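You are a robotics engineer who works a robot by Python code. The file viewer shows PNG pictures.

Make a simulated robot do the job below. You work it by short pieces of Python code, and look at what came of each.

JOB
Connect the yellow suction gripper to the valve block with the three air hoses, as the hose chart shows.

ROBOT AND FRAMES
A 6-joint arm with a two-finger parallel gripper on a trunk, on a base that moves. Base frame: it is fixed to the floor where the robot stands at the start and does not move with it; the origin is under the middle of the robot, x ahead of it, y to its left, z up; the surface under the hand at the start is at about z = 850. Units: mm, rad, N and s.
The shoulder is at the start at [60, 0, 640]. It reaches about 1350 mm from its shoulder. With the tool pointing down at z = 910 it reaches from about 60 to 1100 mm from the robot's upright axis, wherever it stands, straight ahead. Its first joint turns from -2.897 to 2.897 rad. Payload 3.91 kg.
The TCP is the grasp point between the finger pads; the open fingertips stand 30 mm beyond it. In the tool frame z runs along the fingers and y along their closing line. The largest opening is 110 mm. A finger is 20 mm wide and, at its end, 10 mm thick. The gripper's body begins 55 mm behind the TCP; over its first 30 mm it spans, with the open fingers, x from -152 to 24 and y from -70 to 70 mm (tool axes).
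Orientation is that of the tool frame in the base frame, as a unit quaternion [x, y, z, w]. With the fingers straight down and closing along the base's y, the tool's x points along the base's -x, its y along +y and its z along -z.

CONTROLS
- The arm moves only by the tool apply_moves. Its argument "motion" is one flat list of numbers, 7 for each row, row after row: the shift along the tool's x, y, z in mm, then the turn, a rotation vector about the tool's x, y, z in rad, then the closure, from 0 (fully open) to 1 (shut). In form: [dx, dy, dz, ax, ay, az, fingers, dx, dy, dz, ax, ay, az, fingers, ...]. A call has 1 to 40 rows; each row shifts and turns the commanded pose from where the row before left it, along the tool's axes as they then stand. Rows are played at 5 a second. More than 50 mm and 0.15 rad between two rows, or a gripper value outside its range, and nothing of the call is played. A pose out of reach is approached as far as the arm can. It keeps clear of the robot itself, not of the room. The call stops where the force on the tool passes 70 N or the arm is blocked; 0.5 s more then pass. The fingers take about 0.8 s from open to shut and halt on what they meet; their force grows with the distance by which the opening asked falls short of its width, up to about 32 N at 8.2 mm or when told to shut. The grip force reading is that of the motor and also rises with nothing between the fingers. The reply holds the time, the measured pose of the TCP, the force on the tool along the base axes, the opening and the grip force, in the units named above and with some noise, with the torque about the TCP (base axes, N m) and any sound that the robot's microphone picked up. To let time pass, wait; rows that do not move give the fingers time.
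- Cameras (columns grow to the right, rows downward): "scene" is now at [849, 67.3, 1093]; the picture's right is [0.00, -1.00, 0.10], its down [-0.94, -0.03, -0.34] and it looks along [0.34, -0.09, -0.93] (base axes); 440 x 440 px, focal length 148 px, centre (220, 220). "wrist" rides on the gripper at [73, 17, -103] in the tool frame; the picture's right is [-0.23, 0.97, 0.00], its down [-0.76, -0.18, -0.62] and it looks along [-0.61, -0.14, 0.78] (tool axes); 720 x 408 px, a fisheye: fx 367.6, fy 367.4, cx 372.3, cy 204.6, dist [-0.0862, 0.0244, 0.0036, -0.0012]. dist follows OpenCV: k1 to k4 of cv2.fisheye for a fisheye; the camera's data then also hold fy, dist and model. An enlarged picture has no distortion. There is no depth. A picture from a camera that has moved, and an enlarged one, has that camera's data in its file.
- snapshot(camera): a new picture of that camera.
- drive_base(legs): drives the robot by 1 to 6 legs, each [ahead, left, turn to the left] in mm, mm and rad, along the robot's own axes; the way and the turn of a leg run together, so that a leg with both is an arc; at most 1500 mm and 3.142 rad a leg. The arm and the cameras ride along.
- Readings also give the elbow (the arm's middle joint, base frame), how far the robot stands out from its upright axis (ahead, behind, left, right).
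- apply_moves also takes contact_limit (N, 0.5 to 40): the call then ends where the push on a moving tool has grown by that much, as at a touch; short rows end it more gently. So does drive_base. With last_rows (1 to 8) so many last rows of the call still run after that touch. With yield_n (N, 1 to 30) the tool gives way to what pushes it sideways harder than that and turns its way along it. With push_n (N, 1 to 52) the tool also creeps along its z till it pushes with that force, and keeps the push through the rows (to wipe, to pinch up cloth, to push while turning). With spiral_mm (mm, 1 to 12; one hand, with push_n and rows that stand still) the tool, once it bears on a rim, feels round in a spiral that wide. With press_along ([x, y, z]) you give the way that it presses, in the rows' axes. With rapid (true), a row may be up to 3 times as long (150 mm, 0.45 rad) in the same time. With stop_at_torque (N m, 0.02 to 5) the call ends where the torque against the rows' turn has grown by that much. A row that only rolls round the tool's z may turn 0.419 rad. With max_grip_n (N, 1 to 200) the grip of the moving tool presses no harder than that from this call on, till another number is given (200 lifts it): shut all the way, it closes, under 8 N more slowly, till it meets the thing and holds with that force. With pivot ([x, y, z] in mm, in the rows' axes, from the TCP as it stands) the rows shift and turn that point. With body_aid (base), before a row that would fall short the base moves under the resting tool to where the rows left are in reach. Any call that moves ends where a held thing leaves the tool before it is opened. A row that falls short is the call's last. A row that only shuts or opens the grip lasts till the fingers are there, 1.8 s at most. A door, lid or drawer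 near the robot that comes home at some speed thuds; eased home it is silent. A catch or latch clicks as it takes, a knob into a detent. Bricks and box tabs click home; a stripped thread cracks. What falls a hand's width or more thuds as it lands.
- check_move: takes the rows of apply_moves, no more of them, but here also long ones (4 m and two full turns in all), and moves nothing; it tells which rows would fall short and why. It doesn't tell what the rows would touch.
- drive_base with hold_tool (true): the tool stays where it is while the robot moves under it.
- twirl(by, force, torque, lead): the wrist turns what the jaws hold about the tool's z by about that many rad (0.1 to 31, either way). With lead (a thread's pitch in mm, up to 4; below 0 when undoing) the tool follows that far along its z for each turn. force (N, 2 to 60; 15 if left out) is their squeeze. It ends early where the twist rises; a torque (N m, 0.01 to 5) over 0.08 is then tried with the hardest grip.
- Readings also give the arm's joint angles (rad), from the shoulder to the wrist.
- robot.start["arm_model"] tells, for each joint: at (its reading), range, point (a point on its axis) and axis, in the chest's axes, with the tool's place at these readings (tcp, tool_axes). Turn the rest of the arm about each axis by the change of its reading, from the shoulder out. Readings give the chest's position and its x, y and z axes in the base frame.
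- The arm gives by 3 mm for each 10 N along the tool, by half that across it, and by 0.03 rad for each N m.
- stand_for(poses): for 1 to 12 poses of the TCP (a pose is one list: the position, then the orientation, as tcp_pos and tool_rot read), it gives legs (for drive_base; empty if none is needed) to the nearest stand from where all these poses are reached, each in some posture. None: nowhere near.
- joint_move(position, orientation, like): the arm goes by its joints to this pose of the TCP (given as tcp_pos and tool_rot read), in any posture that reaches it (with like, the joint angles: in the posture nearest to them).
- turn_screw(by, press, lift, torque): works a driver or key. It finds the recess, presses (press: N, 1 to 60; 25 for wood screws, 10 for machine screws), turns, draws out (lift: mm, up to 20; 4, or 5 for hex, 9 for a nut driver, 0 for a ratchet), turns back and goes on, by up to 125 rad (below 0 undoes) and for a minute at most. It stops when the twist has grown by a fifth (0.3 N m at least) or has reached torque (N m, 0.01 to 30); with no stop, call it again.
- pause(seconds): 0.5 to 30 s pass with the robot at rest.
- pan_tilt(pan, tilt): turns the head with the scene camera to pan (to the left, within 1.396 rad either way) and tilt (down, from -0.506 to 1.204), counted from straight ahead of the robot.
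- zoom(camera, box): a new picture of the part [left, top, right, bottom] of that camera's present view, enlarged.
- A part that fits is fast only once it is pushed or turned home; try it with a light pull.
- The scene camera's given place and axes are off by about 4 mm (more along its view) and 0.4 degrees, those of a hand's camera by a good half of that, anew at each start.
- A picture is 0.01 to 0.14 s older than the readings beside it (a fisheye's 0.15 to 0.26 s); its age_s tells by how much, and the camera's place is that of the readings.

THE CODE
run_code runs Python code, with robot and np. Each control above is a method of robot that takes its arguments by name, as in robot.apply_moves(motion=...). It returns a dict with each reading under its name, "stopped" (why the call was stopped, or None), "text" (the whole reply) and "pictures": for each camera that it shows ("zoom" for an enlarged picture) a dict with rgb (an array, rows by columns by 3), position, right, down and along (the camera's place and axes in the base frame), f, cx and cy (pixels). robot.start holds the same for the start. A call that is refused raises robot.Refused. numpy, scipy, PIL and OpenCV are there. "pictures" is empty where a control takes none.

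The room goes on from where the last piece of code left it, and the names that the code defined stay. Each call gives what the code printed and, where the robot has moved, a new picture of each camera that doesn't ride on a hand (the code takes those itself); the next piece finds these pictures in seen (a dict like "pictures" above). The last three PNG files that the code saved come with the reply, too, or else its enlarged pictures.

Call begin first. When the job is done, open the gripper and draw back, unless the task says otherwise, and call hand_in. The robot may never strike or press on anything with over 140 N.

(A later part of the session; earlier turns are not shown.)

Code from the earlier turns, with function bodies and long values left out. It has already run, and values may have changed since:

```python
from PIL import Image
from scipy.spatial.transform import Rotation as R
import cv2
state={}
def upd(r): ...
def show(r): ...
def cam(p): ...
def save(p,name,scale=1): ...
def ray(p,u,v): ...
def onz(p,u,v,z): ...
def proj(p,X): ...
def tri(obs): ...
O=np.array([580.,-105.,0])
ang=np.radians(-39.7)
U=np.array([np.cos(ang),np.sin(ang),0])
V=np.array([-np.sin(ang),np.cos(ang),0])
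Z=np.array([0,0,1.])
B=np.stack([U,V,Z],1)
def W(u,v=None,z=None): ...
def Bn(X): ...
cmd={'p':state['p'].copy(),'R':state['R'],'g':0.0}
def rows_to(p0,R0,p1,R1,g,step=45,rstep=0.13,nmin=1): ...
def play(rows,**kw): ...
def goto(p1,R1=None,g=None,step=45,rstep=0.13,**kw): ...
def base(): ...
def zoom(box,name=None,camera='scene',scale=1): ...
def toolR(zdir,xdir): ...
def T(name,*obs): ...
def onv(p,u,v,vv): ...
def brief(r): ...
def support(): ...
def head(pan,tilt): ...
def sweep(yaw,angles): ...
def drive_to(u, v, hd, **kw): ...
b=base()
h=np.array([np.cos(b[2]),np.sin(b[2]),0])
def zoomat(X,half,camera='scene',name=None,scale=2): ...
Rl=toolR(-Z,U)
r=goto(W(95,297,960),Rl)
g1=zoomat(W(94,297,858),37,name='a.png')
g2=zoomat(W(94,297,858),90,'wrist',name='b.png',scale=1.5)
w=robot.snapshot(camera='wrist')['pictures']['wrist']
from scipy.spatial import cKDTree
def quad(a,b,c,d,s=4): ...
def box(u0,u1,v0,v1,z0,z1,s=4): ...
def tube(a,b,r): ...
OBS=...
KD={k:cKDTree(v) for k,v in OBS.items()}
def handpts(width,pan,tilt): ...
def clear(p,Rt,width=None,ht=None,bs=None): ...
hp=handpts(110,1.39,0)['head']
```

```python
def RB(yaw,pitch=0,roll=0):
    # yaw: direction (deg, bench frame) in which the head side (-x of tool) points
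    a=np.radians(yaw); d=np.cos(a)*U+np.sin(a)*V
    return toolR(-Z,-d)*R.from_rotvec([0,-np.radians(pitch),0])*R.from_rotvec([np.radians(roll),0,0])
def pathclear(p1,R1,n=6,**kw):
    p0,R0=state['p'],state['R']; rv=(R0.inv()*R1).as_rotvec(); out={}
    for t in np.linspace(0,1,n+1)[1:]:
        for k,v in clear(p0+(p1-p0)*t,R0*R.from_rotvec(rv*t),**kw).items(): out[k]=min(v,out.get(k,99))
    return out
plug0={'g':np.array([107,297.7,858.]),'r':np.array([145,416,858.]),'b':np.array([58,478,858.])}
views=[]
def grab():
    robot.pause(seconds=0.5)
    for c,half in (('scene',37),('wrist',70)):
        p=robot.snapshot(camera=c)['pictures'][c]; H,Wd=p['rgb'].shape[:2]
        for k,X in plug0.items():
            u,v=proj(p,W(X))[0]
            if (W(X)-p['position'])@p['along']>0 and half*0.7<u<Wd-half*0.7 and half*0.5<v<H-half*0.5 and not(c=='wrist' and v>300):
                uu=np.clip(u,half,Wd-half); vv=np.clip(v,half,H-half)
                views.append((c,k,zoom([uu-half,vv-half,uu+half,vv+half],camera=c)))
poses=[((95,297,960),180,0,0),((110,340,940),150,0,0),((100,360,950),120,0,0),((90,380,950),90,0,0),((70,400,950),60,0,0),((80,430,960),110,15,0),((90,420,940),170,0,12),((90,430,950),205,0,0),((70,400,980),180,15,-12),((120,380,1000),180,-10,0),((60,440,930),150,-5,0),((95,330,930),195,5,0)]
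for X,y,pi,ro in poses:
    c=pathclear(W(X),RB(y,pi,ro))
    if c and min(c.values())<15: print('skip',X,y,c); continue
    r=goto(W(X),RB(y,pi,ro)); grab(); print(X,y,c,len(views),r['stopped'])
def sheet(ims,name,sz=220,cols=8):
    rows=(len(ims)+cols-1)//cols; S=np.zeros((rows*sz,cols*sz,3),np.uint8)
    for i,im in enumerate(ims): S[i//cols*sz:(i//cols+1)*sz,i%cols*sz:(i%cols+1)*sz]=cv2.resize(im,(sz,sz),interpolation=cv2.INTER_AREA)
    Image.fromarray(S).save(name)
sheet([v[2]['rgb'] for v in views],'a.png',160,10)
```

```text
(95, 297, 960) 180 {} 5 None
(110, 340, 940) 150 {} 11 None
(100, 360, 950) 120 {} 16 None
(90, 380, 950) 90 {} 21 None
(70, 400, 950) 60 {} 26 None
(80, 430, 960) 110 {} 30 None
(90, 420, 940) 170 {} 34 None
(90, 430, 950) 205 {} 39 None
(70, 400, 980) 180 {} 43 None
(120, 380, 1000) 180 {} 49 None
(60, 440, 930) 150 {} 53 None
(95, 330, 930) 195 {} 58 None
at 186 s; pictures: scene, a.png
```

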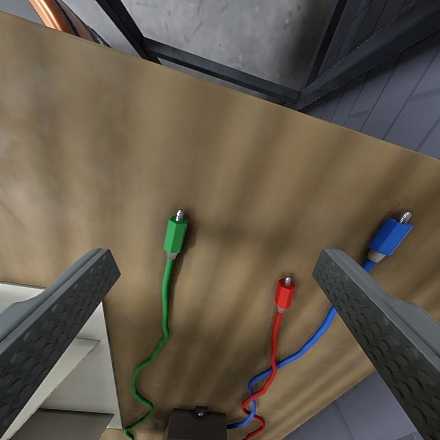

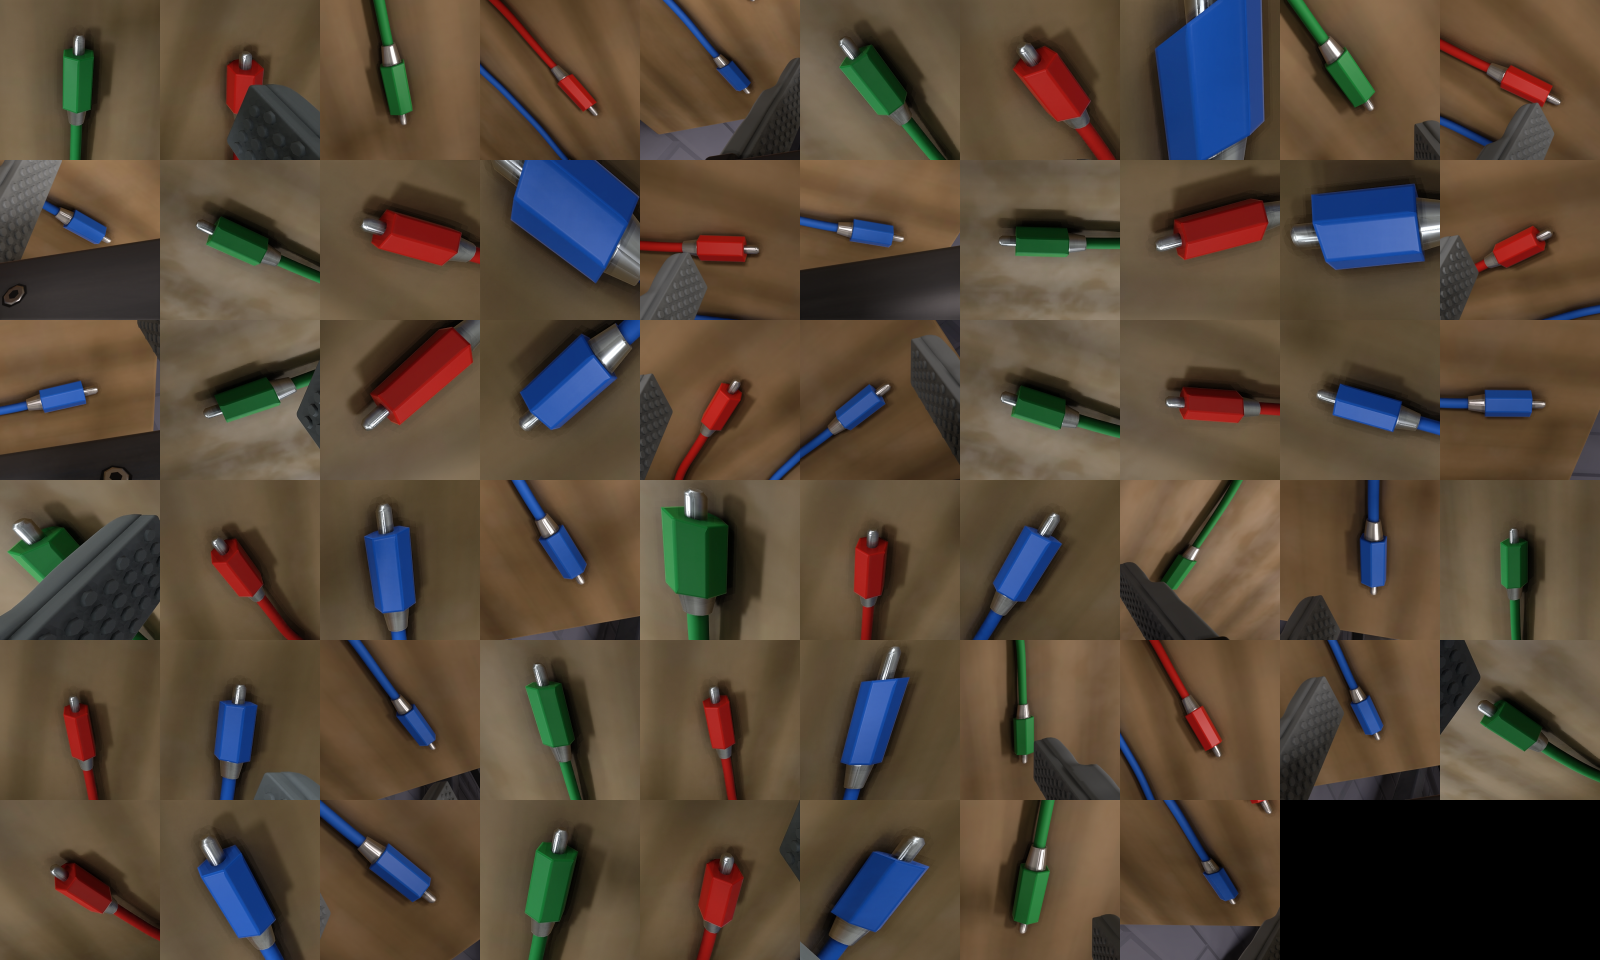

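```python
from scipy.optimize import least_squares
def cmask(rgb,k):
    f=cv2.GaussianBlur(rgb.astype(np.float32),(0,0),1.0); r,g,b=f[...,0],f[...,1],f[...,2]
    if k=='g': return (g>1.3*r+2)&(g>1.2*b)
    if k=='r': return (r>2.1*g+3)&(r>2*b)
    return (b>1.45*r+4)&(b>1.2*g)
TH=np.linspace(0,2*np.pi,24,endpoint=False); DIR=np.stack([np.cos(TH),np.sin(TH)],1)
def blob(p,k,X):
    m=cmask(p['rgb'],k).astype(np.uint8); m=cv2.morphologyEx(m,cv2.MORPH_OPEN,np.ones((3,3),np.uint8))
    n,lab,st,ce=cv2.connectedComponentsWithStats(m); uv=proj(p,X)[0]
    c=[i for i in range(1,n) if st[i,4]>150]
    if not c: return None
    i=min(c,key=lambda i:np.linalg.norm(ce[i]-uv)); ys,xs=np.nonzero(lab==i)
    pts=cv2.convexHull(np.stack([xs,ys],1).astype(np.int32))[:,0]+0.5
    return (pts@DIR.T).max(0)+0.3
CAL={'scene':np.zeros(6),'wrist':np.zeros(6)}
def fix(p,c,cal=None):
    cal=CAL[c] if cal is None else cal
    M=np.stack([p['right'],p['down'],p['along']],1); M2=M@R.from_rotvec(cal[3:]).as_matrix()
    q=dict(p); q['position']=p['position']+M@cal[:3]; q['right'],q['down'],q['along']=M2.T; return q
def hexpts(x,L=28,rad=8.2):
    # x: centre (bench), yaw, pitch, roll ; axis = local +x toward pin
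    Rm=R.from_euler('ZYX',[x[3],-x[4],x[5]]).as_matrix()
    a=np.arange(6)*np.pi/3
    P=np.array([[s*L/2,rad*np.sin(t),rad*np.cos(t)] for s in (-1,1) for t in a])
    return (P@Rm.T+x[:3])@B.T+O
bad={1,7,9,13,14,18,22,30,37}
data=[(c,k,p,blob(p,k,W(plug0[k]))) for i,(c,k,p) in enumerate(views) if i not in bad]
def res(x):
    cal={'scene':x[:6],'wrist':x[6:12]}; pl={'g':x[12:18],'r':x[18:24],'b':x[24:30]}; out=[]
    for c,k,p,hs in data:
        q=fix(p,c,cal[c]); P=hexpts(pl[k],x[30],x[31]); uv=proj(q,P); d=(P.mean(0)-q['position'])@q['along']
        out.append(((uv@DIR.T).max(0)-hs)*d/p['f'])
    out.append(np.r_[x[:3]/4,x[3:6]/0.007,x[6:9]/2.4,x[9:12]/0.004]*0.7)
    return np.concatenate(out)
x0=np.r_[np.zeros(12),plug0['g'],np.pi,0,0,plug0['r'],np.pi+0.25,0,0,plug0['b'],np.pi+.05,0,0,28,8.2]
s=least_squares(res,x0,loss='soft_l1',f_scale=0.4,x_scale=np.r_[[1,1,1,.01,.01,.01]*2,[1,1,1,.05,.05,.1]*3,1,1])
x=s.x; print(x[:12].reshape(2,6)); print(x[12:30].reshape(3,6),x[30:]); rr=res(x)[:-12].reshape(-1,24); print(np.sqrt((rr**2).mean(1)))
CAL={'scene':x[:6].copy(),'wrist':x[6:12].copy()}; plugs={'g':x[12:18].copy(),'r':x[18:24].copy(),'b':x[24:30].copy()}
g1c,g2c=fix(g1,'scene'),fix(g2,'wrist')
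T('ridge front',(g1c,441/2,463/2),(g2c,513/1.5,613/1.5))
T('ridge rear',(g1c,429/2,758/2),(g2c,462/1.5,333/1.5))
T('tip',(g1c,444/2,318/2),(g2c,527/1.5,663/1.5))
```

```text
[[ 1.741  0.633  8.434  0.    -0.001 -0.   ]
 [-1.751 -1.26  -0.545  0.003  0.009 -0.001]]
[[108.387 298.559 857.035   3.105  -0.003   0.006]
 [149.813 416.424 856.586   3.406   0.002   0.002]
 [ 64.616 474.005 856.547   3.217   0.004   0.008]] [27.849  7.987]
[0.244 0.954 0.676 0.754 0.07  0.179 0.342 0.674 0.146 0.105 0.71  0.23  0.178 0.378 0.337 0.294 0.194 0.657 0.83  0.25  0.166 0.232 0.169 0.199
 0.135 0.978 0.157 0.279 0.182 1.598 0.141 0.225 0.153 0.372 0.12  0.196 0.204 0.731 0.916 0.812 0.288 0.272 0.166 0.244 0.292 0.238 0.161 0.596
 0.849]
ridge front [ 94.678 299.169 864.009] [0.33, 0.33]
ridge rear [122.418 297.992 864.572] [0.2, 0.2]
tip [ 85.733 299.484 855.736] [0.44, 0.44]
at 186 s; pictures: none, as the robot has not moved
```

```python
def still(t=0.5):
    r=robot.pause(seconds=t); return upd(r)
def exact(p,Rt,g=None,tol=0.5,n=3,**kw):
    r=goto(p,Rt,g,**kw)
    for i in range(n):
        if r['stopped'] or 'out of reach' in r['text']: break
        r=still()
        e=np.linalg.norm(p-state['p']); a=(state['R'].inv()*Rt).magnitude()
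        if e<tol and a<0.006: break
        r=goto(p,Rt,g)
    return r
def gw(w): return 1-w/110.
def fitplug(k,x0,obs):
    dat=[(fix(p,c),blob(fix(p,c),k,W(x0[:3]))) for c,p in obs]
    def rs(x):
        out=[]
        for q,hs in dat:
            P=hexpts(x,27.85,8.0); d=(P.mean(0)-q['position'])@q['along']
            out.append(((proj(q,P)@DIR.T).max(0)-hs)*d/q['f'])
        return np.concatenate(out)
    s=least_squares(rs,x0,loss='soft_l1',f_scale=0.3,x_scale=[1,1,1,.05,.05,.1])
    return s.x,np.sqrt((rs(s.x)**2).reshape(len(dat),-1).mean(1))
def zoomq(X,half,c,name=None,scale=1):
    p=robot.snapshot(camera=c)['pictures'][c]; u,v=proj(fix(p,c),X)[0]; H,Wd=p['rgb'].shape[:2]
    u=np.clip(u,half,Wd-half); v=np.clip(v,half,H-half)
    return zoom([u-half,v-half,u+half,v+half],name,c,scale)
def side(ps,name,hh=700):
    Image.fromarray(np.hstack([cv2.resize(p['rgb'],(int(p['rgb'].shape[1]*hh/p['rgb'].shape[0]),hh),interpolation=cv2.INTER_CUBIC) for p in ps])).save(name)
def grasp_pose(x,z,back=3):
    d=np.array([np.cos(x[3]),np.sin(x[3]),0]); c=x[:3]-back*d
    return W(c[0],c[1],z),RB(np.degrees(x[3]))
p_,R_=grasp_pose(plugs['g'],915)
r=exact(p_,R_,gw(40)); brief(r)
a_=zoomq(W(plugs['g'][:3]),50,'scene'); b_=zoomq(W(plugs['g'][:3]),80,'wrist')
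xg,e=fitplug('g',plugs['g'],[('scene',a_),('wrist',b_)]); print(xg,e)
p_,R_=grasp_pose(xg,888); r=exact(p_,R_); brief(r)
r=goto(p_-Z*14,R_,step=1,contact_limit=3); brief(r)
r=still(); brief(r)
side([robot.snapshot(camera='scene')['pictures']['scene'],robot.snapshot(camera='wrist')['pictures']['wrist']],'a.png',600)
```

```text
t 190.6 uvz [111.3 297.5 914.6] x [ 0.999 -0.035  0.001] z [ 0.001 -0.002 -1.   ] F [-0.  -1.1  0.1] w 40.7 ff 0.0 q [0.175, 0.061, 0.0, 1.787, -0.002, 1.288, -1.688] 
[108.493 299.149 857.257   3.136   0.048   0.044] [0.657 0.542]
t 194.5 uvz [111.5 299.  889.1] x [ 1.    -0.008 -0.006] z [-0.006 -0.002 -1.   ] F [ 0.1 -0.2  0.6] w 40.7 ff 0.1 q [0.176, 0.073, 0.0, 1.822, 0.007, 1.246, -1.721] 
STOPPED stopped in row 13: the force on the tool changed by as much as was asked; the commanded pose now lies on the row's line, as far along as the tool got
t 197.5 uvz [111.8 298.3 880.9] x [ 1.    -0.008  0.002] z [ 0.002  0.005 -1.   ] F [-0.3 -0.7  1.9] w 40.7 ff 0.0 q [0.176, 0.073, 0.0, 1.84, 0.0, 1.222, -1.716] ["stopped in row 13: the force on the tool changed by as much as was asked; the commanded pose now lies on the row's line, as far along as the tool got"]
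t 198.1 uvz [111.5 298.2 880.9] x [ 1.    -0.008  0.002] z [ 0.002  0.005 -1.   ] F [ 1.9 -0.1  2.1] w 40.7 ff 0.1 q [0.175, 0.073, 0.0, 1.84, 0.0, 1.222, -1.716] ['mean force: [0.49, 0.05, 1.3]']
at 198 s; pictures: scene, a.png
```

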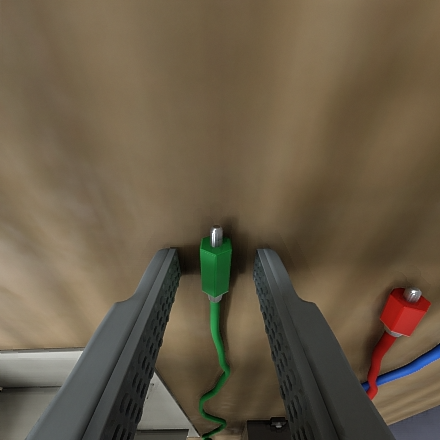

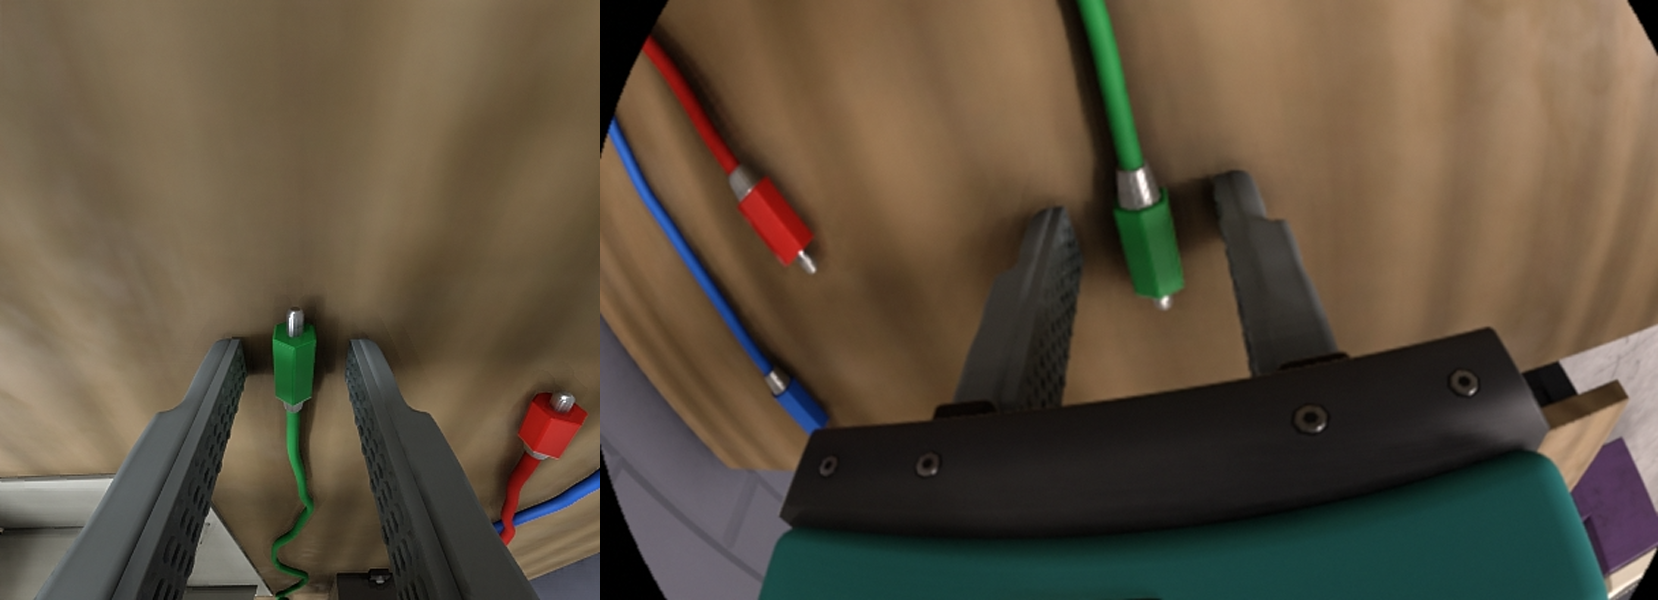

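```python
def grip(g,n=1,**kw):
    cmd['g']=g; r=play([[0,0,0,0,0,0,g]]*n,**kw); return r
def rel(d,rot=(0,0,0),n=1,**kw):
    # d in bench axes
    dt=state['R'].inv().apply(B@np.array(d,float))/n
    return play([list(dt)+list(np.array(rot)/n)+[cmd['g']]]*n,**kw)
r=rel([0,0,1.0]); r=grip(gw(22)); r=grip(1.0,3); brief(r)
r=rel([0,0,30],n=3); r=still(); brief(r)
def tool2w(x): return state['p']+state['R'].apply(x)
def inhand(name='a.png'):
    X=tool2w([-5,0,23])
    a=zoomq(X,70,'scene'); b=zoomq(X,90,'wrist'); side([a,b],name,800); return fix(a,'scene'),fix(b,'wrist')
a_,b_=inhand()
```

```text
t 200.1 uvz [111.6 299.2 881.9] x [ 1.     0.001 -0.001] z [-0.001  0.002 -1.   ] F [ 0.6 -0.9  0.6] w 14.6 ff 32.1 q [0.175, 0.073, 0.0, 1.836, 0.0, 1.225, -1.724] ['mean force: [0.11, 0.07, -0.09]']
t 201.7 uvz [112.5 298.6 911.6] x [ 1.     0.001 -0.001] z [-0.001  0.002 -1.   ] F [-0.9 -0.1  0.1] w 14.5 ff 32.0 q [0.175, 0.061, 0.0, 1.794, 0.0, 1.279, -1.724] ['mean force: [-0.12, -0.29, -0.22]']
at 202 s; pictures: scene, a.png
```

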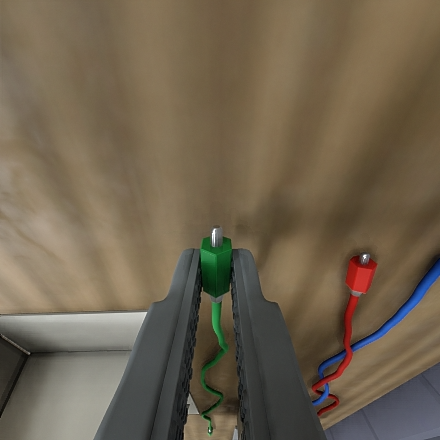

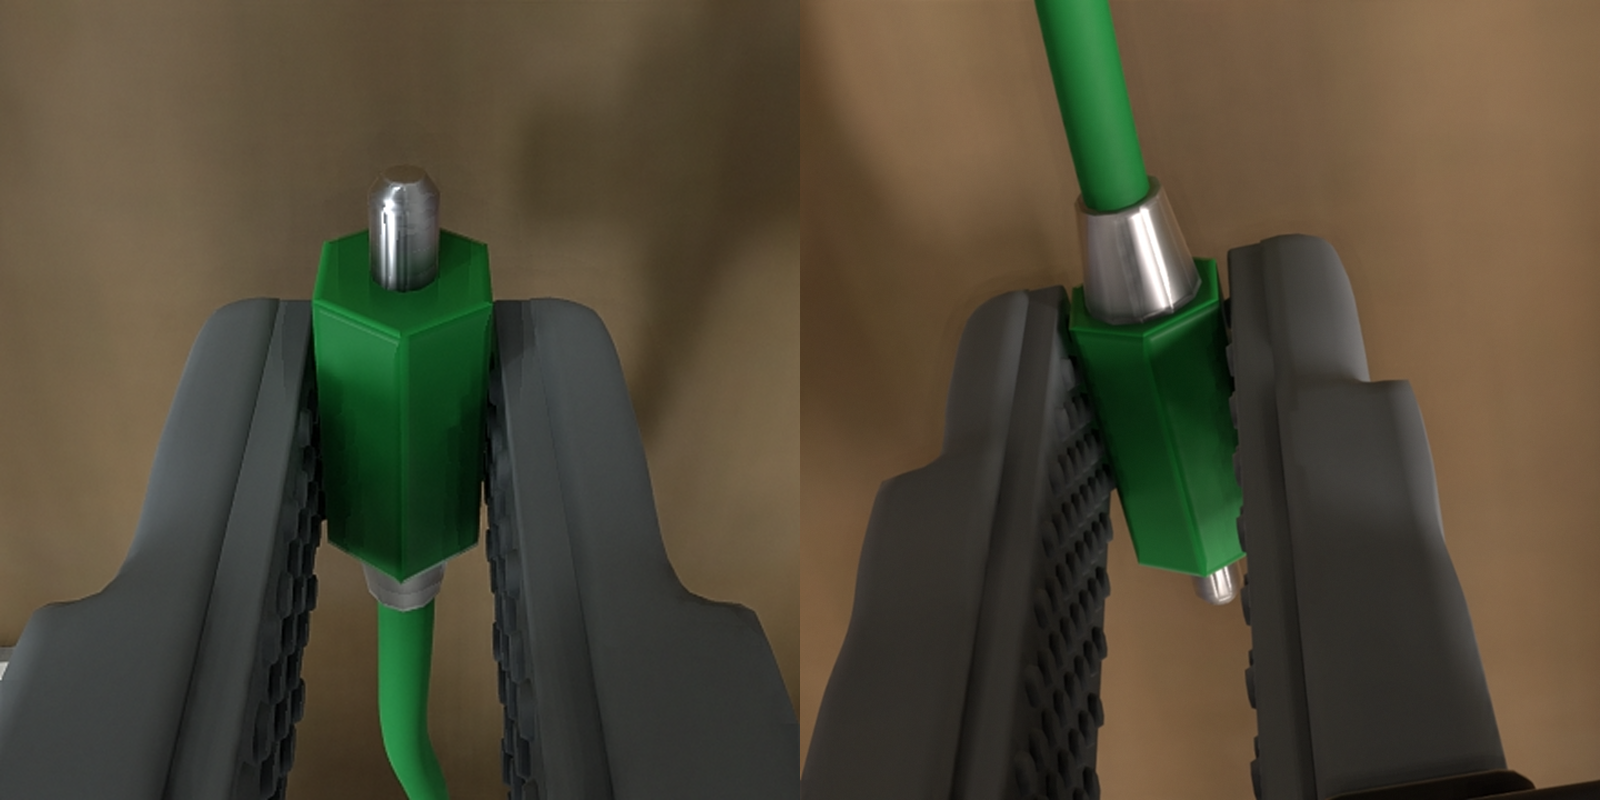

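```python
def w2tool(X): return state['R'].inv().apply(X-state['p'])
def TT(name,a,b,pa,pb,hh=800):
    X,e=tri([(a,pa[0]*440/hh,pa[1]*440/hh),(b,(pb[0]-hh)*720/hh,pb[1]*720/hh)]); t=w2tool(X); print(name,t,e); return t
TT('ridge front',a_,b_,(402,335),(1201,573)); TT('ridge rear',a_,b_,(402,582),(1146,334)); TT('tip',a_,b_,(404,173),(1221,595))
ref_a,ref_b=a_,b_
r=goto(W(100,305,1150),RB(180),step=25); brief(r)
r=goto(W(90,310,1280),RB(170,20),step=25); brief(r)
head(0,0.5)
```

```text
ridge front [-18.558  -1.529  15.908] [1.01, 1.01]
ridge rear [ 9.267 -0.863 15.599] [0.72, 0.72]
tip [-27.692  -1.381  23.298] [0.76, 0.76]
t 204.3 uvz [  98.2  305.7 1148.5] x [ 1.    -0.009 -0.001] z [-0.001  0.004 -1.   ] F [ 0.4  0.2 -0.4] w 14.5 ff 32.2 q [0.154, 0.075, 0.0, 1.342, 0.002, 1.717, -1.695] 
t 206.0 uvz [  91.7  308.6 1280.6] x [ 0.924 -0.165 -0.345] z [-0.34   0.055 -0.939] F [ 0.3  0.5 -1. ] w 14.5 ff 31.8 q [0.251, 0.168, 0.0, 0.997, 0.382, 1.972, -1.475]
at 207 s; pictures: scene
```

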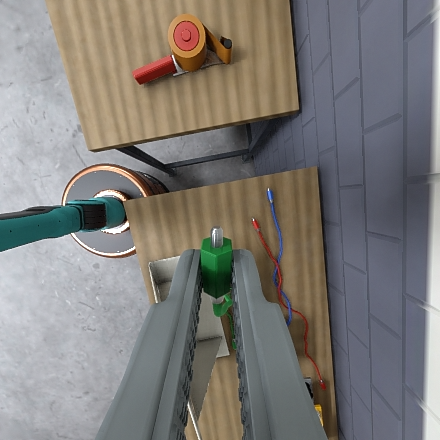

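```python
def chain(wps,g=None,step=25,rstep=0.09):
    rows=[];p0,R0=state['p'],state['R']; g=cmd['g'] if g is None else g
    for p1,R1 in wps: rows+=rows_to(p0,R0,p1,R1,g,step,rstep); p0,R0=p1,R1
    return rows
def check(wps):
    rows=chain(wps,step=150,rstep=0.4)
    r=robot.check_move(motion=[float(x) for row in rows for x in row]); return r['text']
def camrel(c):
    r=robot.snapshot(camera=c); p=r['pictures'][c]
    return state['R'].inv().apply(p['position']-state['p'])
print(camrel('wrist'),camrel('wrist'),camrel('scene'))
lift=[(W(90,305,1400),RB(135,50)),(W(90,290,1550),RB(100,85)),(W(90,270,1690),RB(90,105))]
print(check(lift))
```

```text
[  72.472   16.987 -101.937] [  72.472   16.987 -101.937] [-63.694  -0.372 -37.441]
every row is in reach
at 207 s; pictures: scene
```

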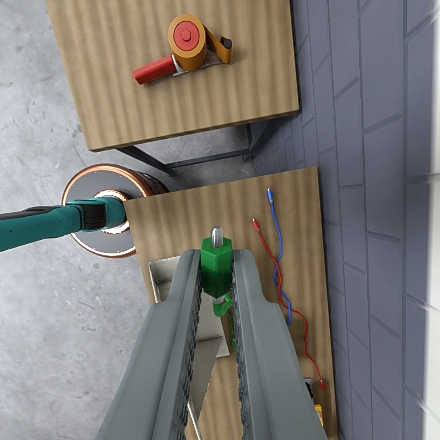

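```python
ims=[]
for wp in lift:
    r=play(chain([wp],step=20,rstep=0.08)); brief(r); still(1)
    print(camrel('wrist'),camrel('scene'))
    ims.append(robot.snapshot(camera='scene')['pictures']['scene'])
side(ims,'a.png',600)
head(1.0,0.0); head(1.2,0.8)
p=robot.snapshot(camera='scene')['pictures']['scene']; save(p,'b.png',2)
save(robot.snapshot(camera='wrist')['pictures']['wrist'],'c.png',1.5)
```

```text
t 210.1 uvz [  88.6  305.5 1400.2] x [ 0.459 -0.451 -0.765] z [-0.543  0.539 -0.644] F [-0.3  0.4  0.6] w 14.5 ff 31.4 q [0.368, 0.065, 0.0, 1.0, 0.768, 1.599, -0.922] 
[  73.637   16.937 -103.288] [-63.146  -0.397 -38.179]
t 213.9 uvz [  89.8  288.9 1550.8] x [ 0.02  -0.084 -0.996] z [-0.17   0.982 -0.086] F [-0.5 -0.2 -0.5] w 14.5 ff 32.2 q [0.284, -0.106, 0.0, 1.103, 0.637, 0.777, -0.531] 
[  72.882   16.547 -102.439] [-63.171  -0.614 -37.737]
t 217.4 uvz [  91.5  270.  1689.8] x [-0.003  0.263 -0.965] z [0.003 0.965 0.263] F [-0.1 -1.  -0.9] w 14.5 ff 32.1 q [0.213, -0.044, 0.0, 0.874, 0.391, 0.499, -0.293] 
[  72.407   15.88  -103.688] [-63.497  -0.093 -38.554]
at 225 s; pictures: scene, a.png, b.png, c.png
```

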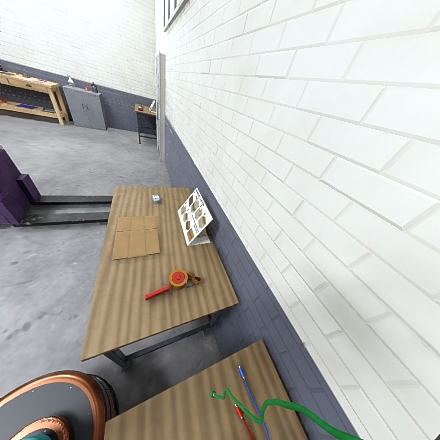

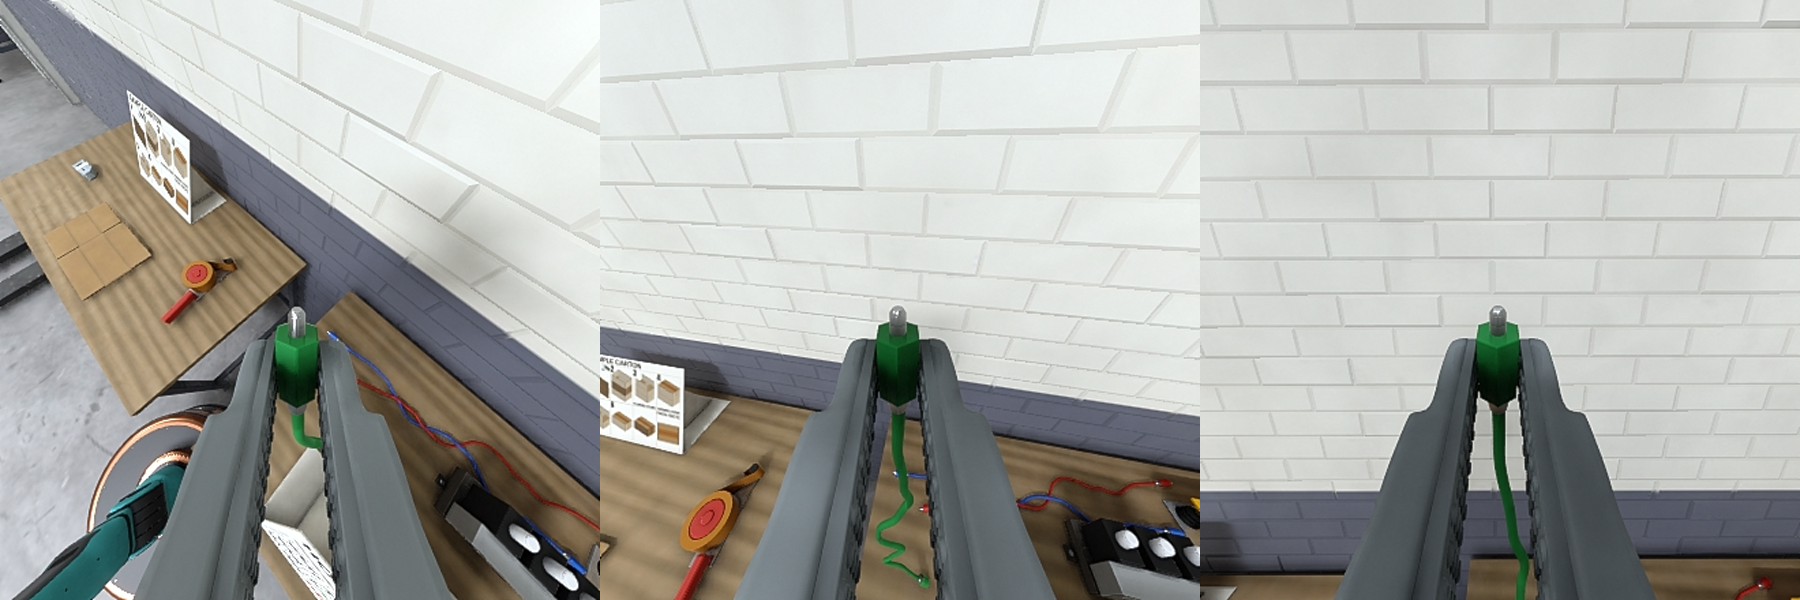

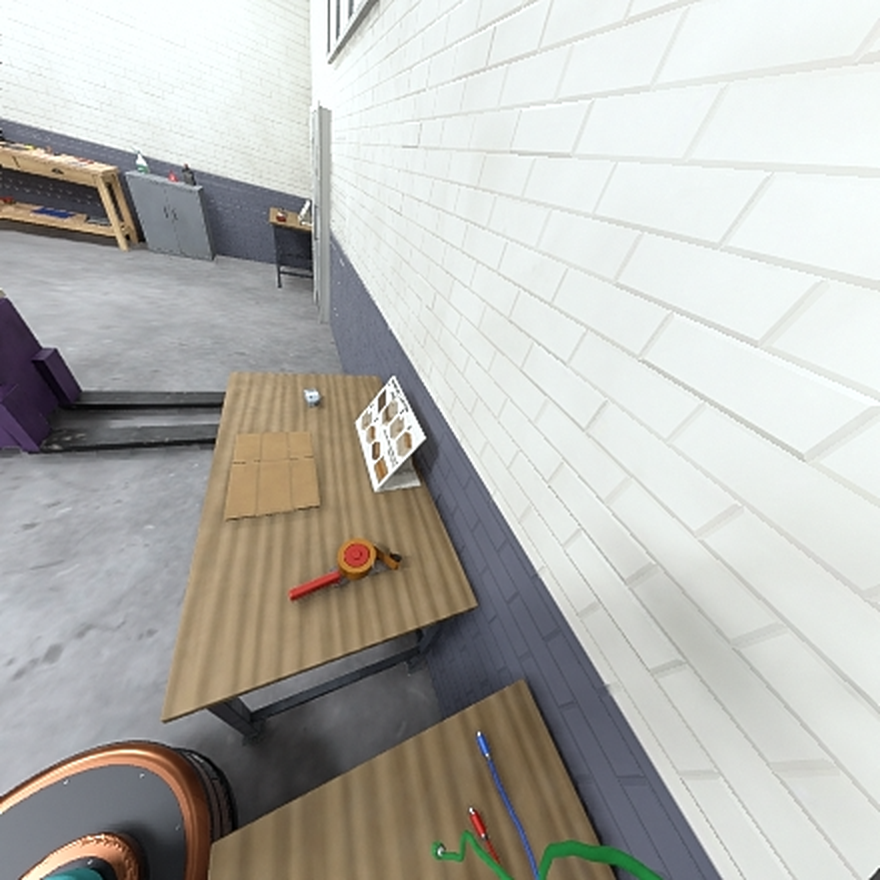

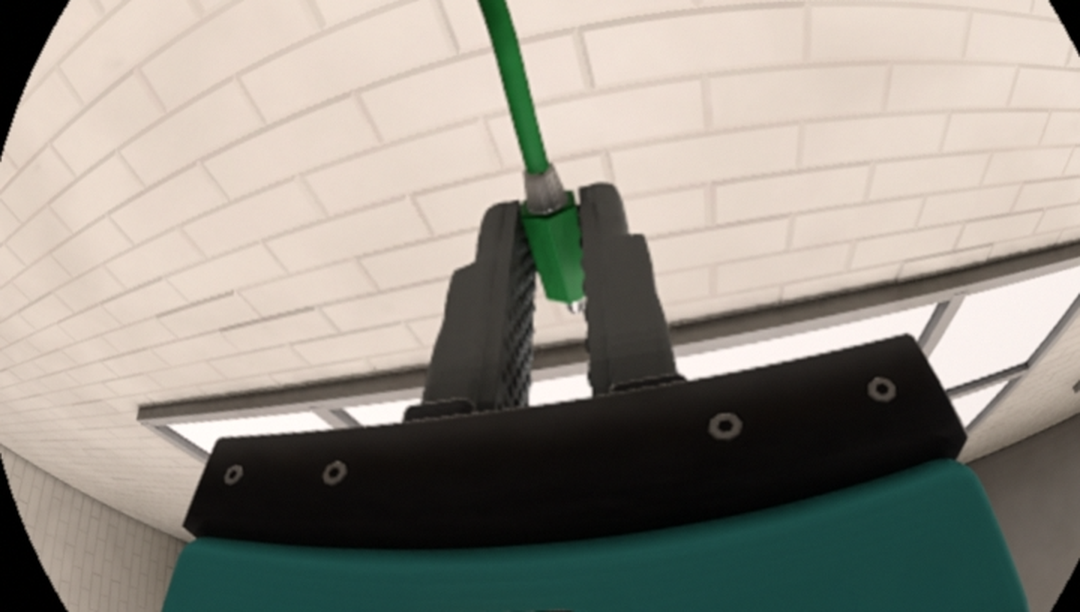

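```python
r=play(chain([(W(20,110,1700),RB(90,95))],step=15)); brief(r)
drive_to(20,-640,None)
drive_to(1640,-640,np.pi); still(2)
head(1.2,0.9)
p=robot.snapshot(camera='scene')['pictures']['scene']; save(p,'a.png',2)
head(1.2,0);head(-1.2,0);head(-1.2,0.9)
p=robot.snapshot(camera='scene')['pictures']['scene']; save(p,'b.png',2); brief(state['r'])
```

```text
t 230.1 uvz [  18.3  110.9 1699.9] x [-0.004  0.089 -0.996] z [-0.001  0.996  0.089] F [-0.9  0.3 -1.1] w 14.5 ff 32.1 q [0.033, -0.222, 0.0, 0.902, 0.016, 0.801, -0.007] 
base [  19.6 -639.3] 91.4 None
base [1642.4 -652.2] 180.0 None
t 254.8 uvz [1151.4 -636.  1701. ] x [-0.088 -0.001 -0.996] z [-0.996  0.022  0.088] F [ 0.1  0.3 -0.5] w 14.5 ff 32.1 q [0.037, -0.222, 0.0, 0.902, 0.021, 0.801, -0.01]
at 255 s; pictures: scene, a.png, b.png
```

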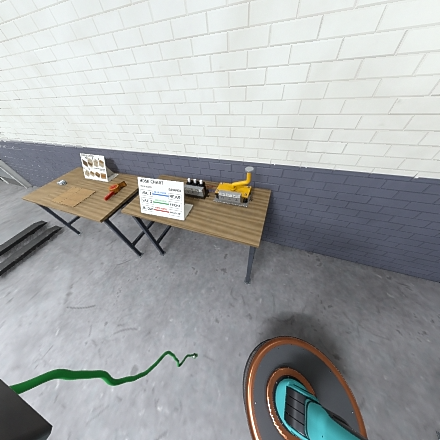

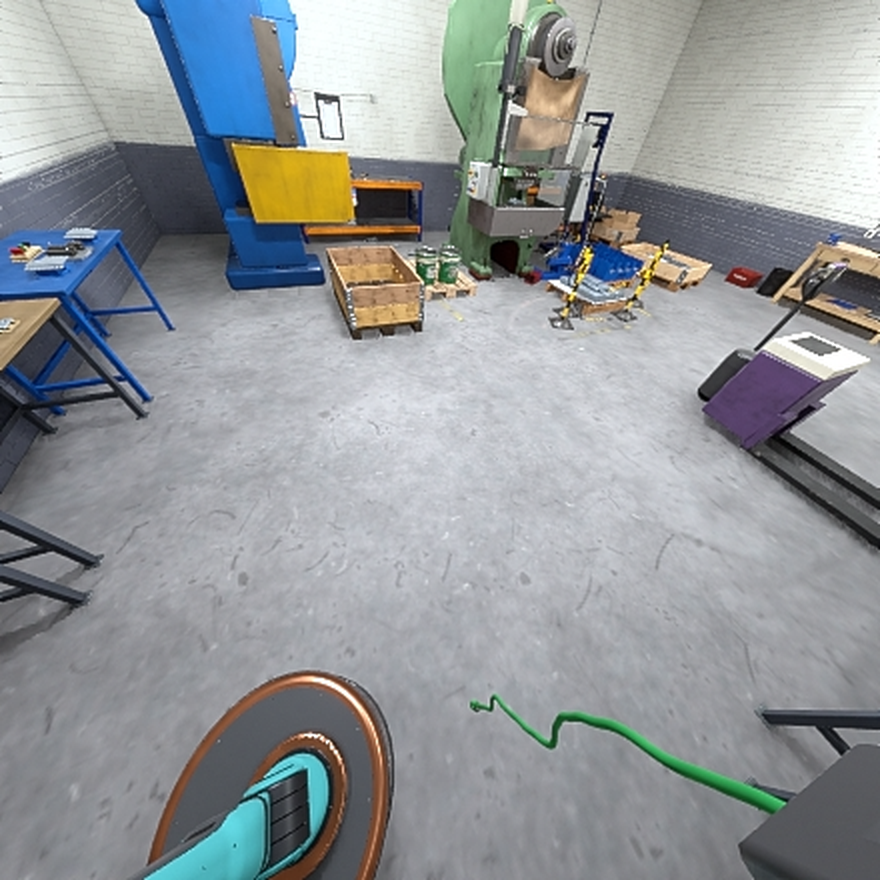

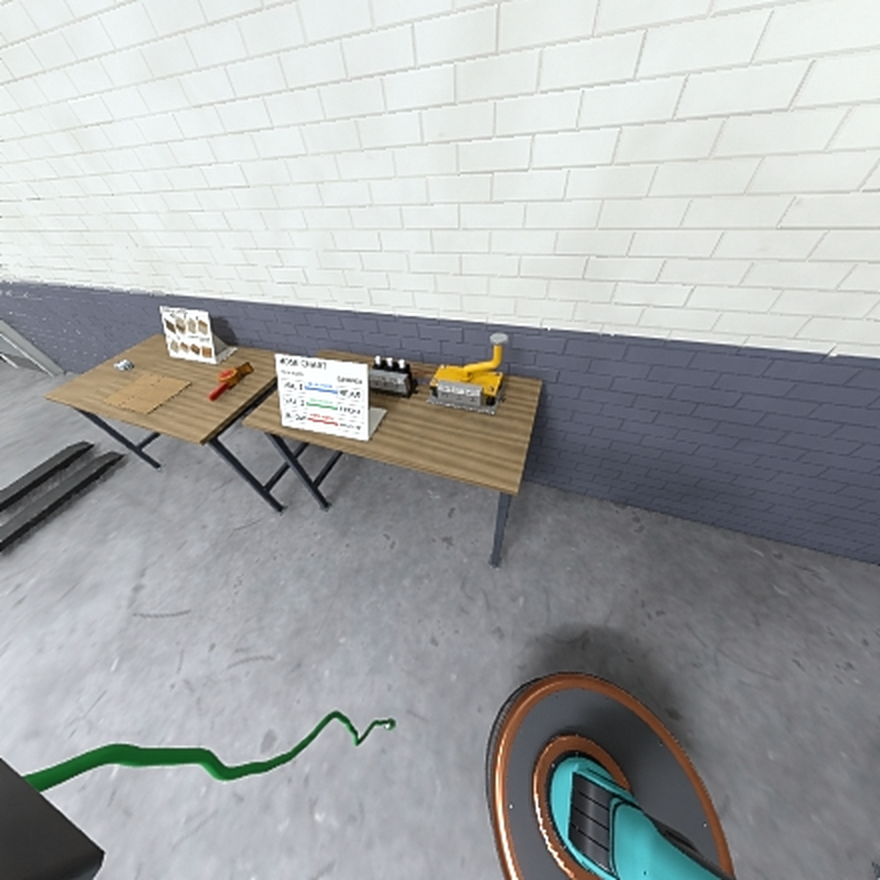

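```python
pq=fix(p,'scene'); print('leg',Bn(onz(pq,495/2,566/2,0)),'corner',Bn(onz(pq,516/2,491/2,851)),Bn(onz(pq,543/2,379/2,851)))
o,d=ray(pq,388/2,724/2); o=Bn(o); d=B.T@d; tp=Bn(state['p']); t=((tp-o)[:2]@d[:2])/(d[:2]@d[:2]); print('end',o+d*t)
r=play(chain([(W(1220,-760,1700),RB(195,95))],step=15)); brief(r)
drive_to(1600,260,None); still(2); brief(state['r'])
head(-1.2,0.95)
p=robot.snapshot(camera='scene')['pictures']['scene']; save(p,'a.png',2)
```

```text
leg [1211.49    37.669    0.   ] corner [1244.349    0.954  851.   ] [1250.917  632.965  851.   ]
end [1144.397 -623.724 1119.235]
t 260.7 uvz [1221.6 -760.7 1700. ] x [-0.082 -0.02  -0.996] z [-0.962 -0.258  0.084] F [-1.1  0.5  0.2] w 14.5 ff 31.9 q [-0.351, -0.291, 0.0, 0.948, -0.12, 0.831, 0.072] 
base [1604.4  259. ] 179.6 None
t 267.8 uvz [1180.6  150.8 1698. ] x [-0.084 -0.019 -0.996] z [-0.965 -0.249  0.086] F [ 0.2 -0.4 -0.2] w 14.5 ff 31.8 q [-0.351, -0.291, 0.0, 0.948, -0.12, 0.831, 0.072] ['mean force: [-0.08, 0.22, -0.42]']
head cut short [-1.201, 0.869]
at 269 s; pictures: scene, a.png
```

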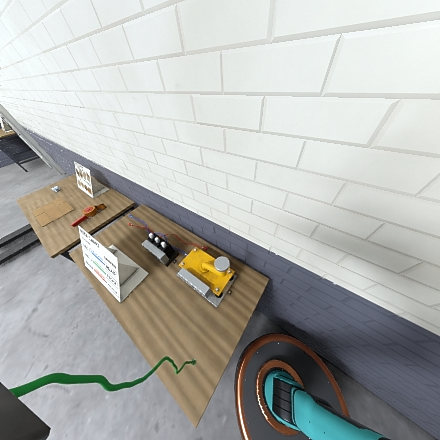

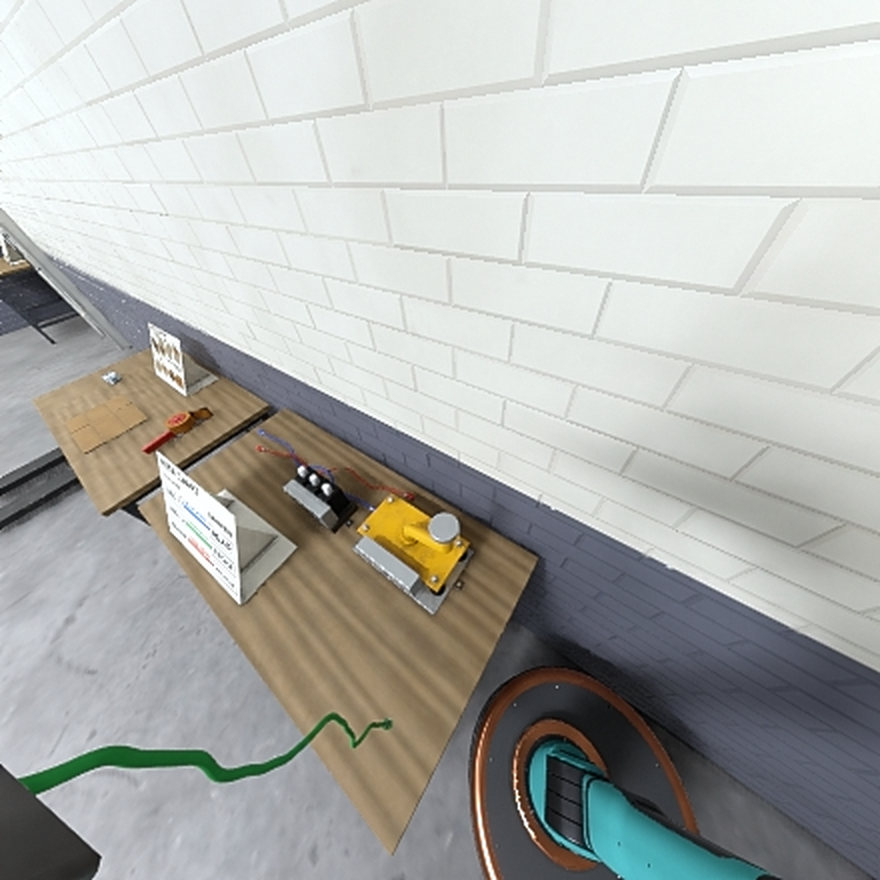

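```python
head(-1.2,0.5);head(-1.2,0);head(0,0);head(0,0.5)
r=robot.drive_base(legs=[[48,0,0]],hold_tool=True); upd(r); brief(r); print(Bn([*base()[:2],0]))
def wpclear(wps,**kw):
    p0,R0=state['p'],state['R']; res_=[]
    for p1,R1 in wps:
        rv=(R0.inv()*R1).as_rotvec(); out={}
        for t in np.linspace(0,1,6)[1:]:
            for k,v in clear(p0+(p1-p0)*t,R0*R.from_rotvec(rv*t),**kw).items(): out[k]=min(v,out.get(k,99))
        res_.append(out); p0,R0=p1,R1
    return res_
lay=[(W(1150,160,1620),RB(195,90)),(W(1110,145,1550),RB(195,80)),(W(1010,110,1430),RB(190,60)),(W(900,100,1290),RB(175,35)),(W(810,140,1150),RB(150,12)),(W(770,200,1030),RB(120,0)),(W(760,230,980),RB(90,0))]
print(check(lay)); print(wpclear(lay))
for u in (531,592,653,876,937,998):
    for ht in ((1.39,0.6),(-1.39,0.6),(-1.39,0)):
        print(u,ht,clear(W(u,305,939),RB(90),14,ht),clear(W(u,326,939),RB(90),14,ht))
print(check([(W(760,230,1100),RB(120)),(W(531,310,939),RB(90))]))
```

```text
t 276.2 uvz [1181.4  149.8 1700.4] x [-0.084 -0.019 -0.996] z [-0.965 -0.249  0.086] F [ 0.7 -0.5 -1.2] w 14.5 ff 32.5 q [-0.482, -0.346, 0.0, 0.976, -0.288, 0.873, 0.166] 
[1551.428  258.516    0.   ]
every row is in reach
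[{}, {}, {}, {}, {}, {}, {}]
531 (1.39, 0.6) {'finger-valve': 27, 'body-chart': 20, 'head-valve': 21, 'upper-bench': -49} {'finger-valve': 6, 'body-valve': 28, 'head-valve': 21, 'upper-bench': -50}
531 (-1.39, 0.6) {'finger-valve': 27, 'body-chart': 20, 'head-valve': 13, 'upper-bench': -49} {'finger-valve': 6, 'body-valve': 28, 'head-valve': 9, 'upper-bench': -50}
531 (-1.39, 0) {'finger-valve': 27, 'body-chart': 20, 'head-valve': 9, 'upper-bench': -49} {'finger-valve': 6, 'body-valve': 28, 'head-valve': 9, 'upper-bench': -50}
592 (1.39, 0.6) {'finger-valve': 27, 'body-chart': 19, 'head-valve': 13, 'upper-bench': -3} {'finger-valve': 6, 'body-valve': 28, 'head-valve': 10, 'upper-bench': -3}
592 (-1.39, 0.6) {'finger-valve': 27, 'body-chart': 19, 'head-valve': 13, 'upper-bench': -3} {'finger-valve': 6, 'body-valve': 28, 'head-valve': 9, 'upper-bench': -3}
592 (-1.39, 0) {'finger-valve': 27, 'body-chart': 19, 'head-valve': 9, 'upper-bench': -3} {'finger-valve': 6, 'body-valve': 28, 'head-valve': 9, 'upper-bench': -3}
653 (1.39, 0.6) {'finger-valve': 27, 'body-chart': 22, 'head-valve': 13} {'finger-valve': 6, 'body-valve': 28, 'head-valve': 10}
653 (-1.39, 0.6) {'finger-valve': 27, 'body-chart': 22, 'head-valve': 20} {'finger-valve': 6, 'body-valve': 28, 'head-valve': 20}
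653 (-1.39, 0) {'finger-valve': 27, 'body-chart': 22, 'head-valve': 20} {'finger-valve': 6, 'body-valve': 28, 'head-valve': 20}
876 (1.39, 0.6) {'finger-grip': 27} {'finger-grip': 6, 'body-grip': 28}
876 (-1.39, 0.6) {'finger-grip': 27} {'finger-grip': 6, 'body-grip': 28, 'head-grip': 27}
876 (-1.39, 0) {'finger-grip': 27, 'head-grip': 15} {'finger-grip': 6, 'body-grip': 28, 'head-grip': 0}
937 (1.39, 0.6) {'finger-grip': 27, 'head-grip': 25} {'finger-grip': 6, 'body-grip': 27, 'head-grip': 13}
937 (-1.39, 0.6) {'finger-grip': 27, 'head-grip': 21} {'finger-grip': 6, 'body-grip': 27, 'head-grip': 7}
937 (-1.39, 0) {'finger-grip': 27, 'head-grip': 14} {'finger-grip': 6, 'body-grip': 27, 'head-grip': 0}
998 (1.39, 0.6) {'finger-grip': 27, 'head-grip': 14} {'finger-grip': 6, 'body-grip': 23, 'head-grip': 1}
998 (-1.39, 0.6) {'finger-grip': 27, 'head-grip': 14} {'finger-grip': 6, 'body-grip': 23, 'head-grip': 1}
998 (-1.39, 0) {'finger-grip': 27, 'head-grip': 14} {'finger-grip': 6, 'body-grip': 23, 'head-grip': 1}
every row is in reach
at 276 s; pictures: scene
```

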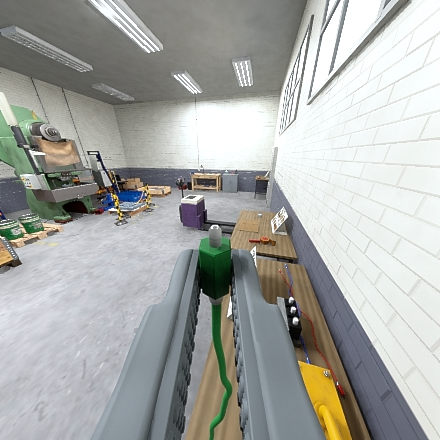

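```python
r=play(chain(lay[:3],step=15,rstep=0.06)); brief(r)
head(0,0); head(-1.2,0.0); head(-1.2,0.8)
pA_=robot.snapshot(camera='scene')['pictures']['scene']
r=play(chain(lay[3:5],step=15,rstep=0.06)); brief(r)
pB_=robot.snapshot(camera='scene')['pictures']['scene']
side([pA_,pB_],'a.png',800)
```

```text
t 281.5 uvz [1009.8  109.9 1429.6] x [ 0.497  0.084 -0.864] z [-0.85  -0.152 -0.504] F [ 0.2 -0.2 -1.1] w 14.5 ff 32.4 q [-0.375, -0.286, 0.0, 1.337, -0.192, 1.061, 0.195] 
t 292.2 uvz [ 808.4  141.  1150. ] x [ 0.846 -0.49  -0.21 ] z [-0.181  0.107 -0.978] F [-0.3 -0.5 -0.3] w 14.5 ff 32.2 q [-0.223, 0.134, 0.0, 1.278, -0.145, 1.569, 0.73]
at 292 s; pictures: scene, a.png
```

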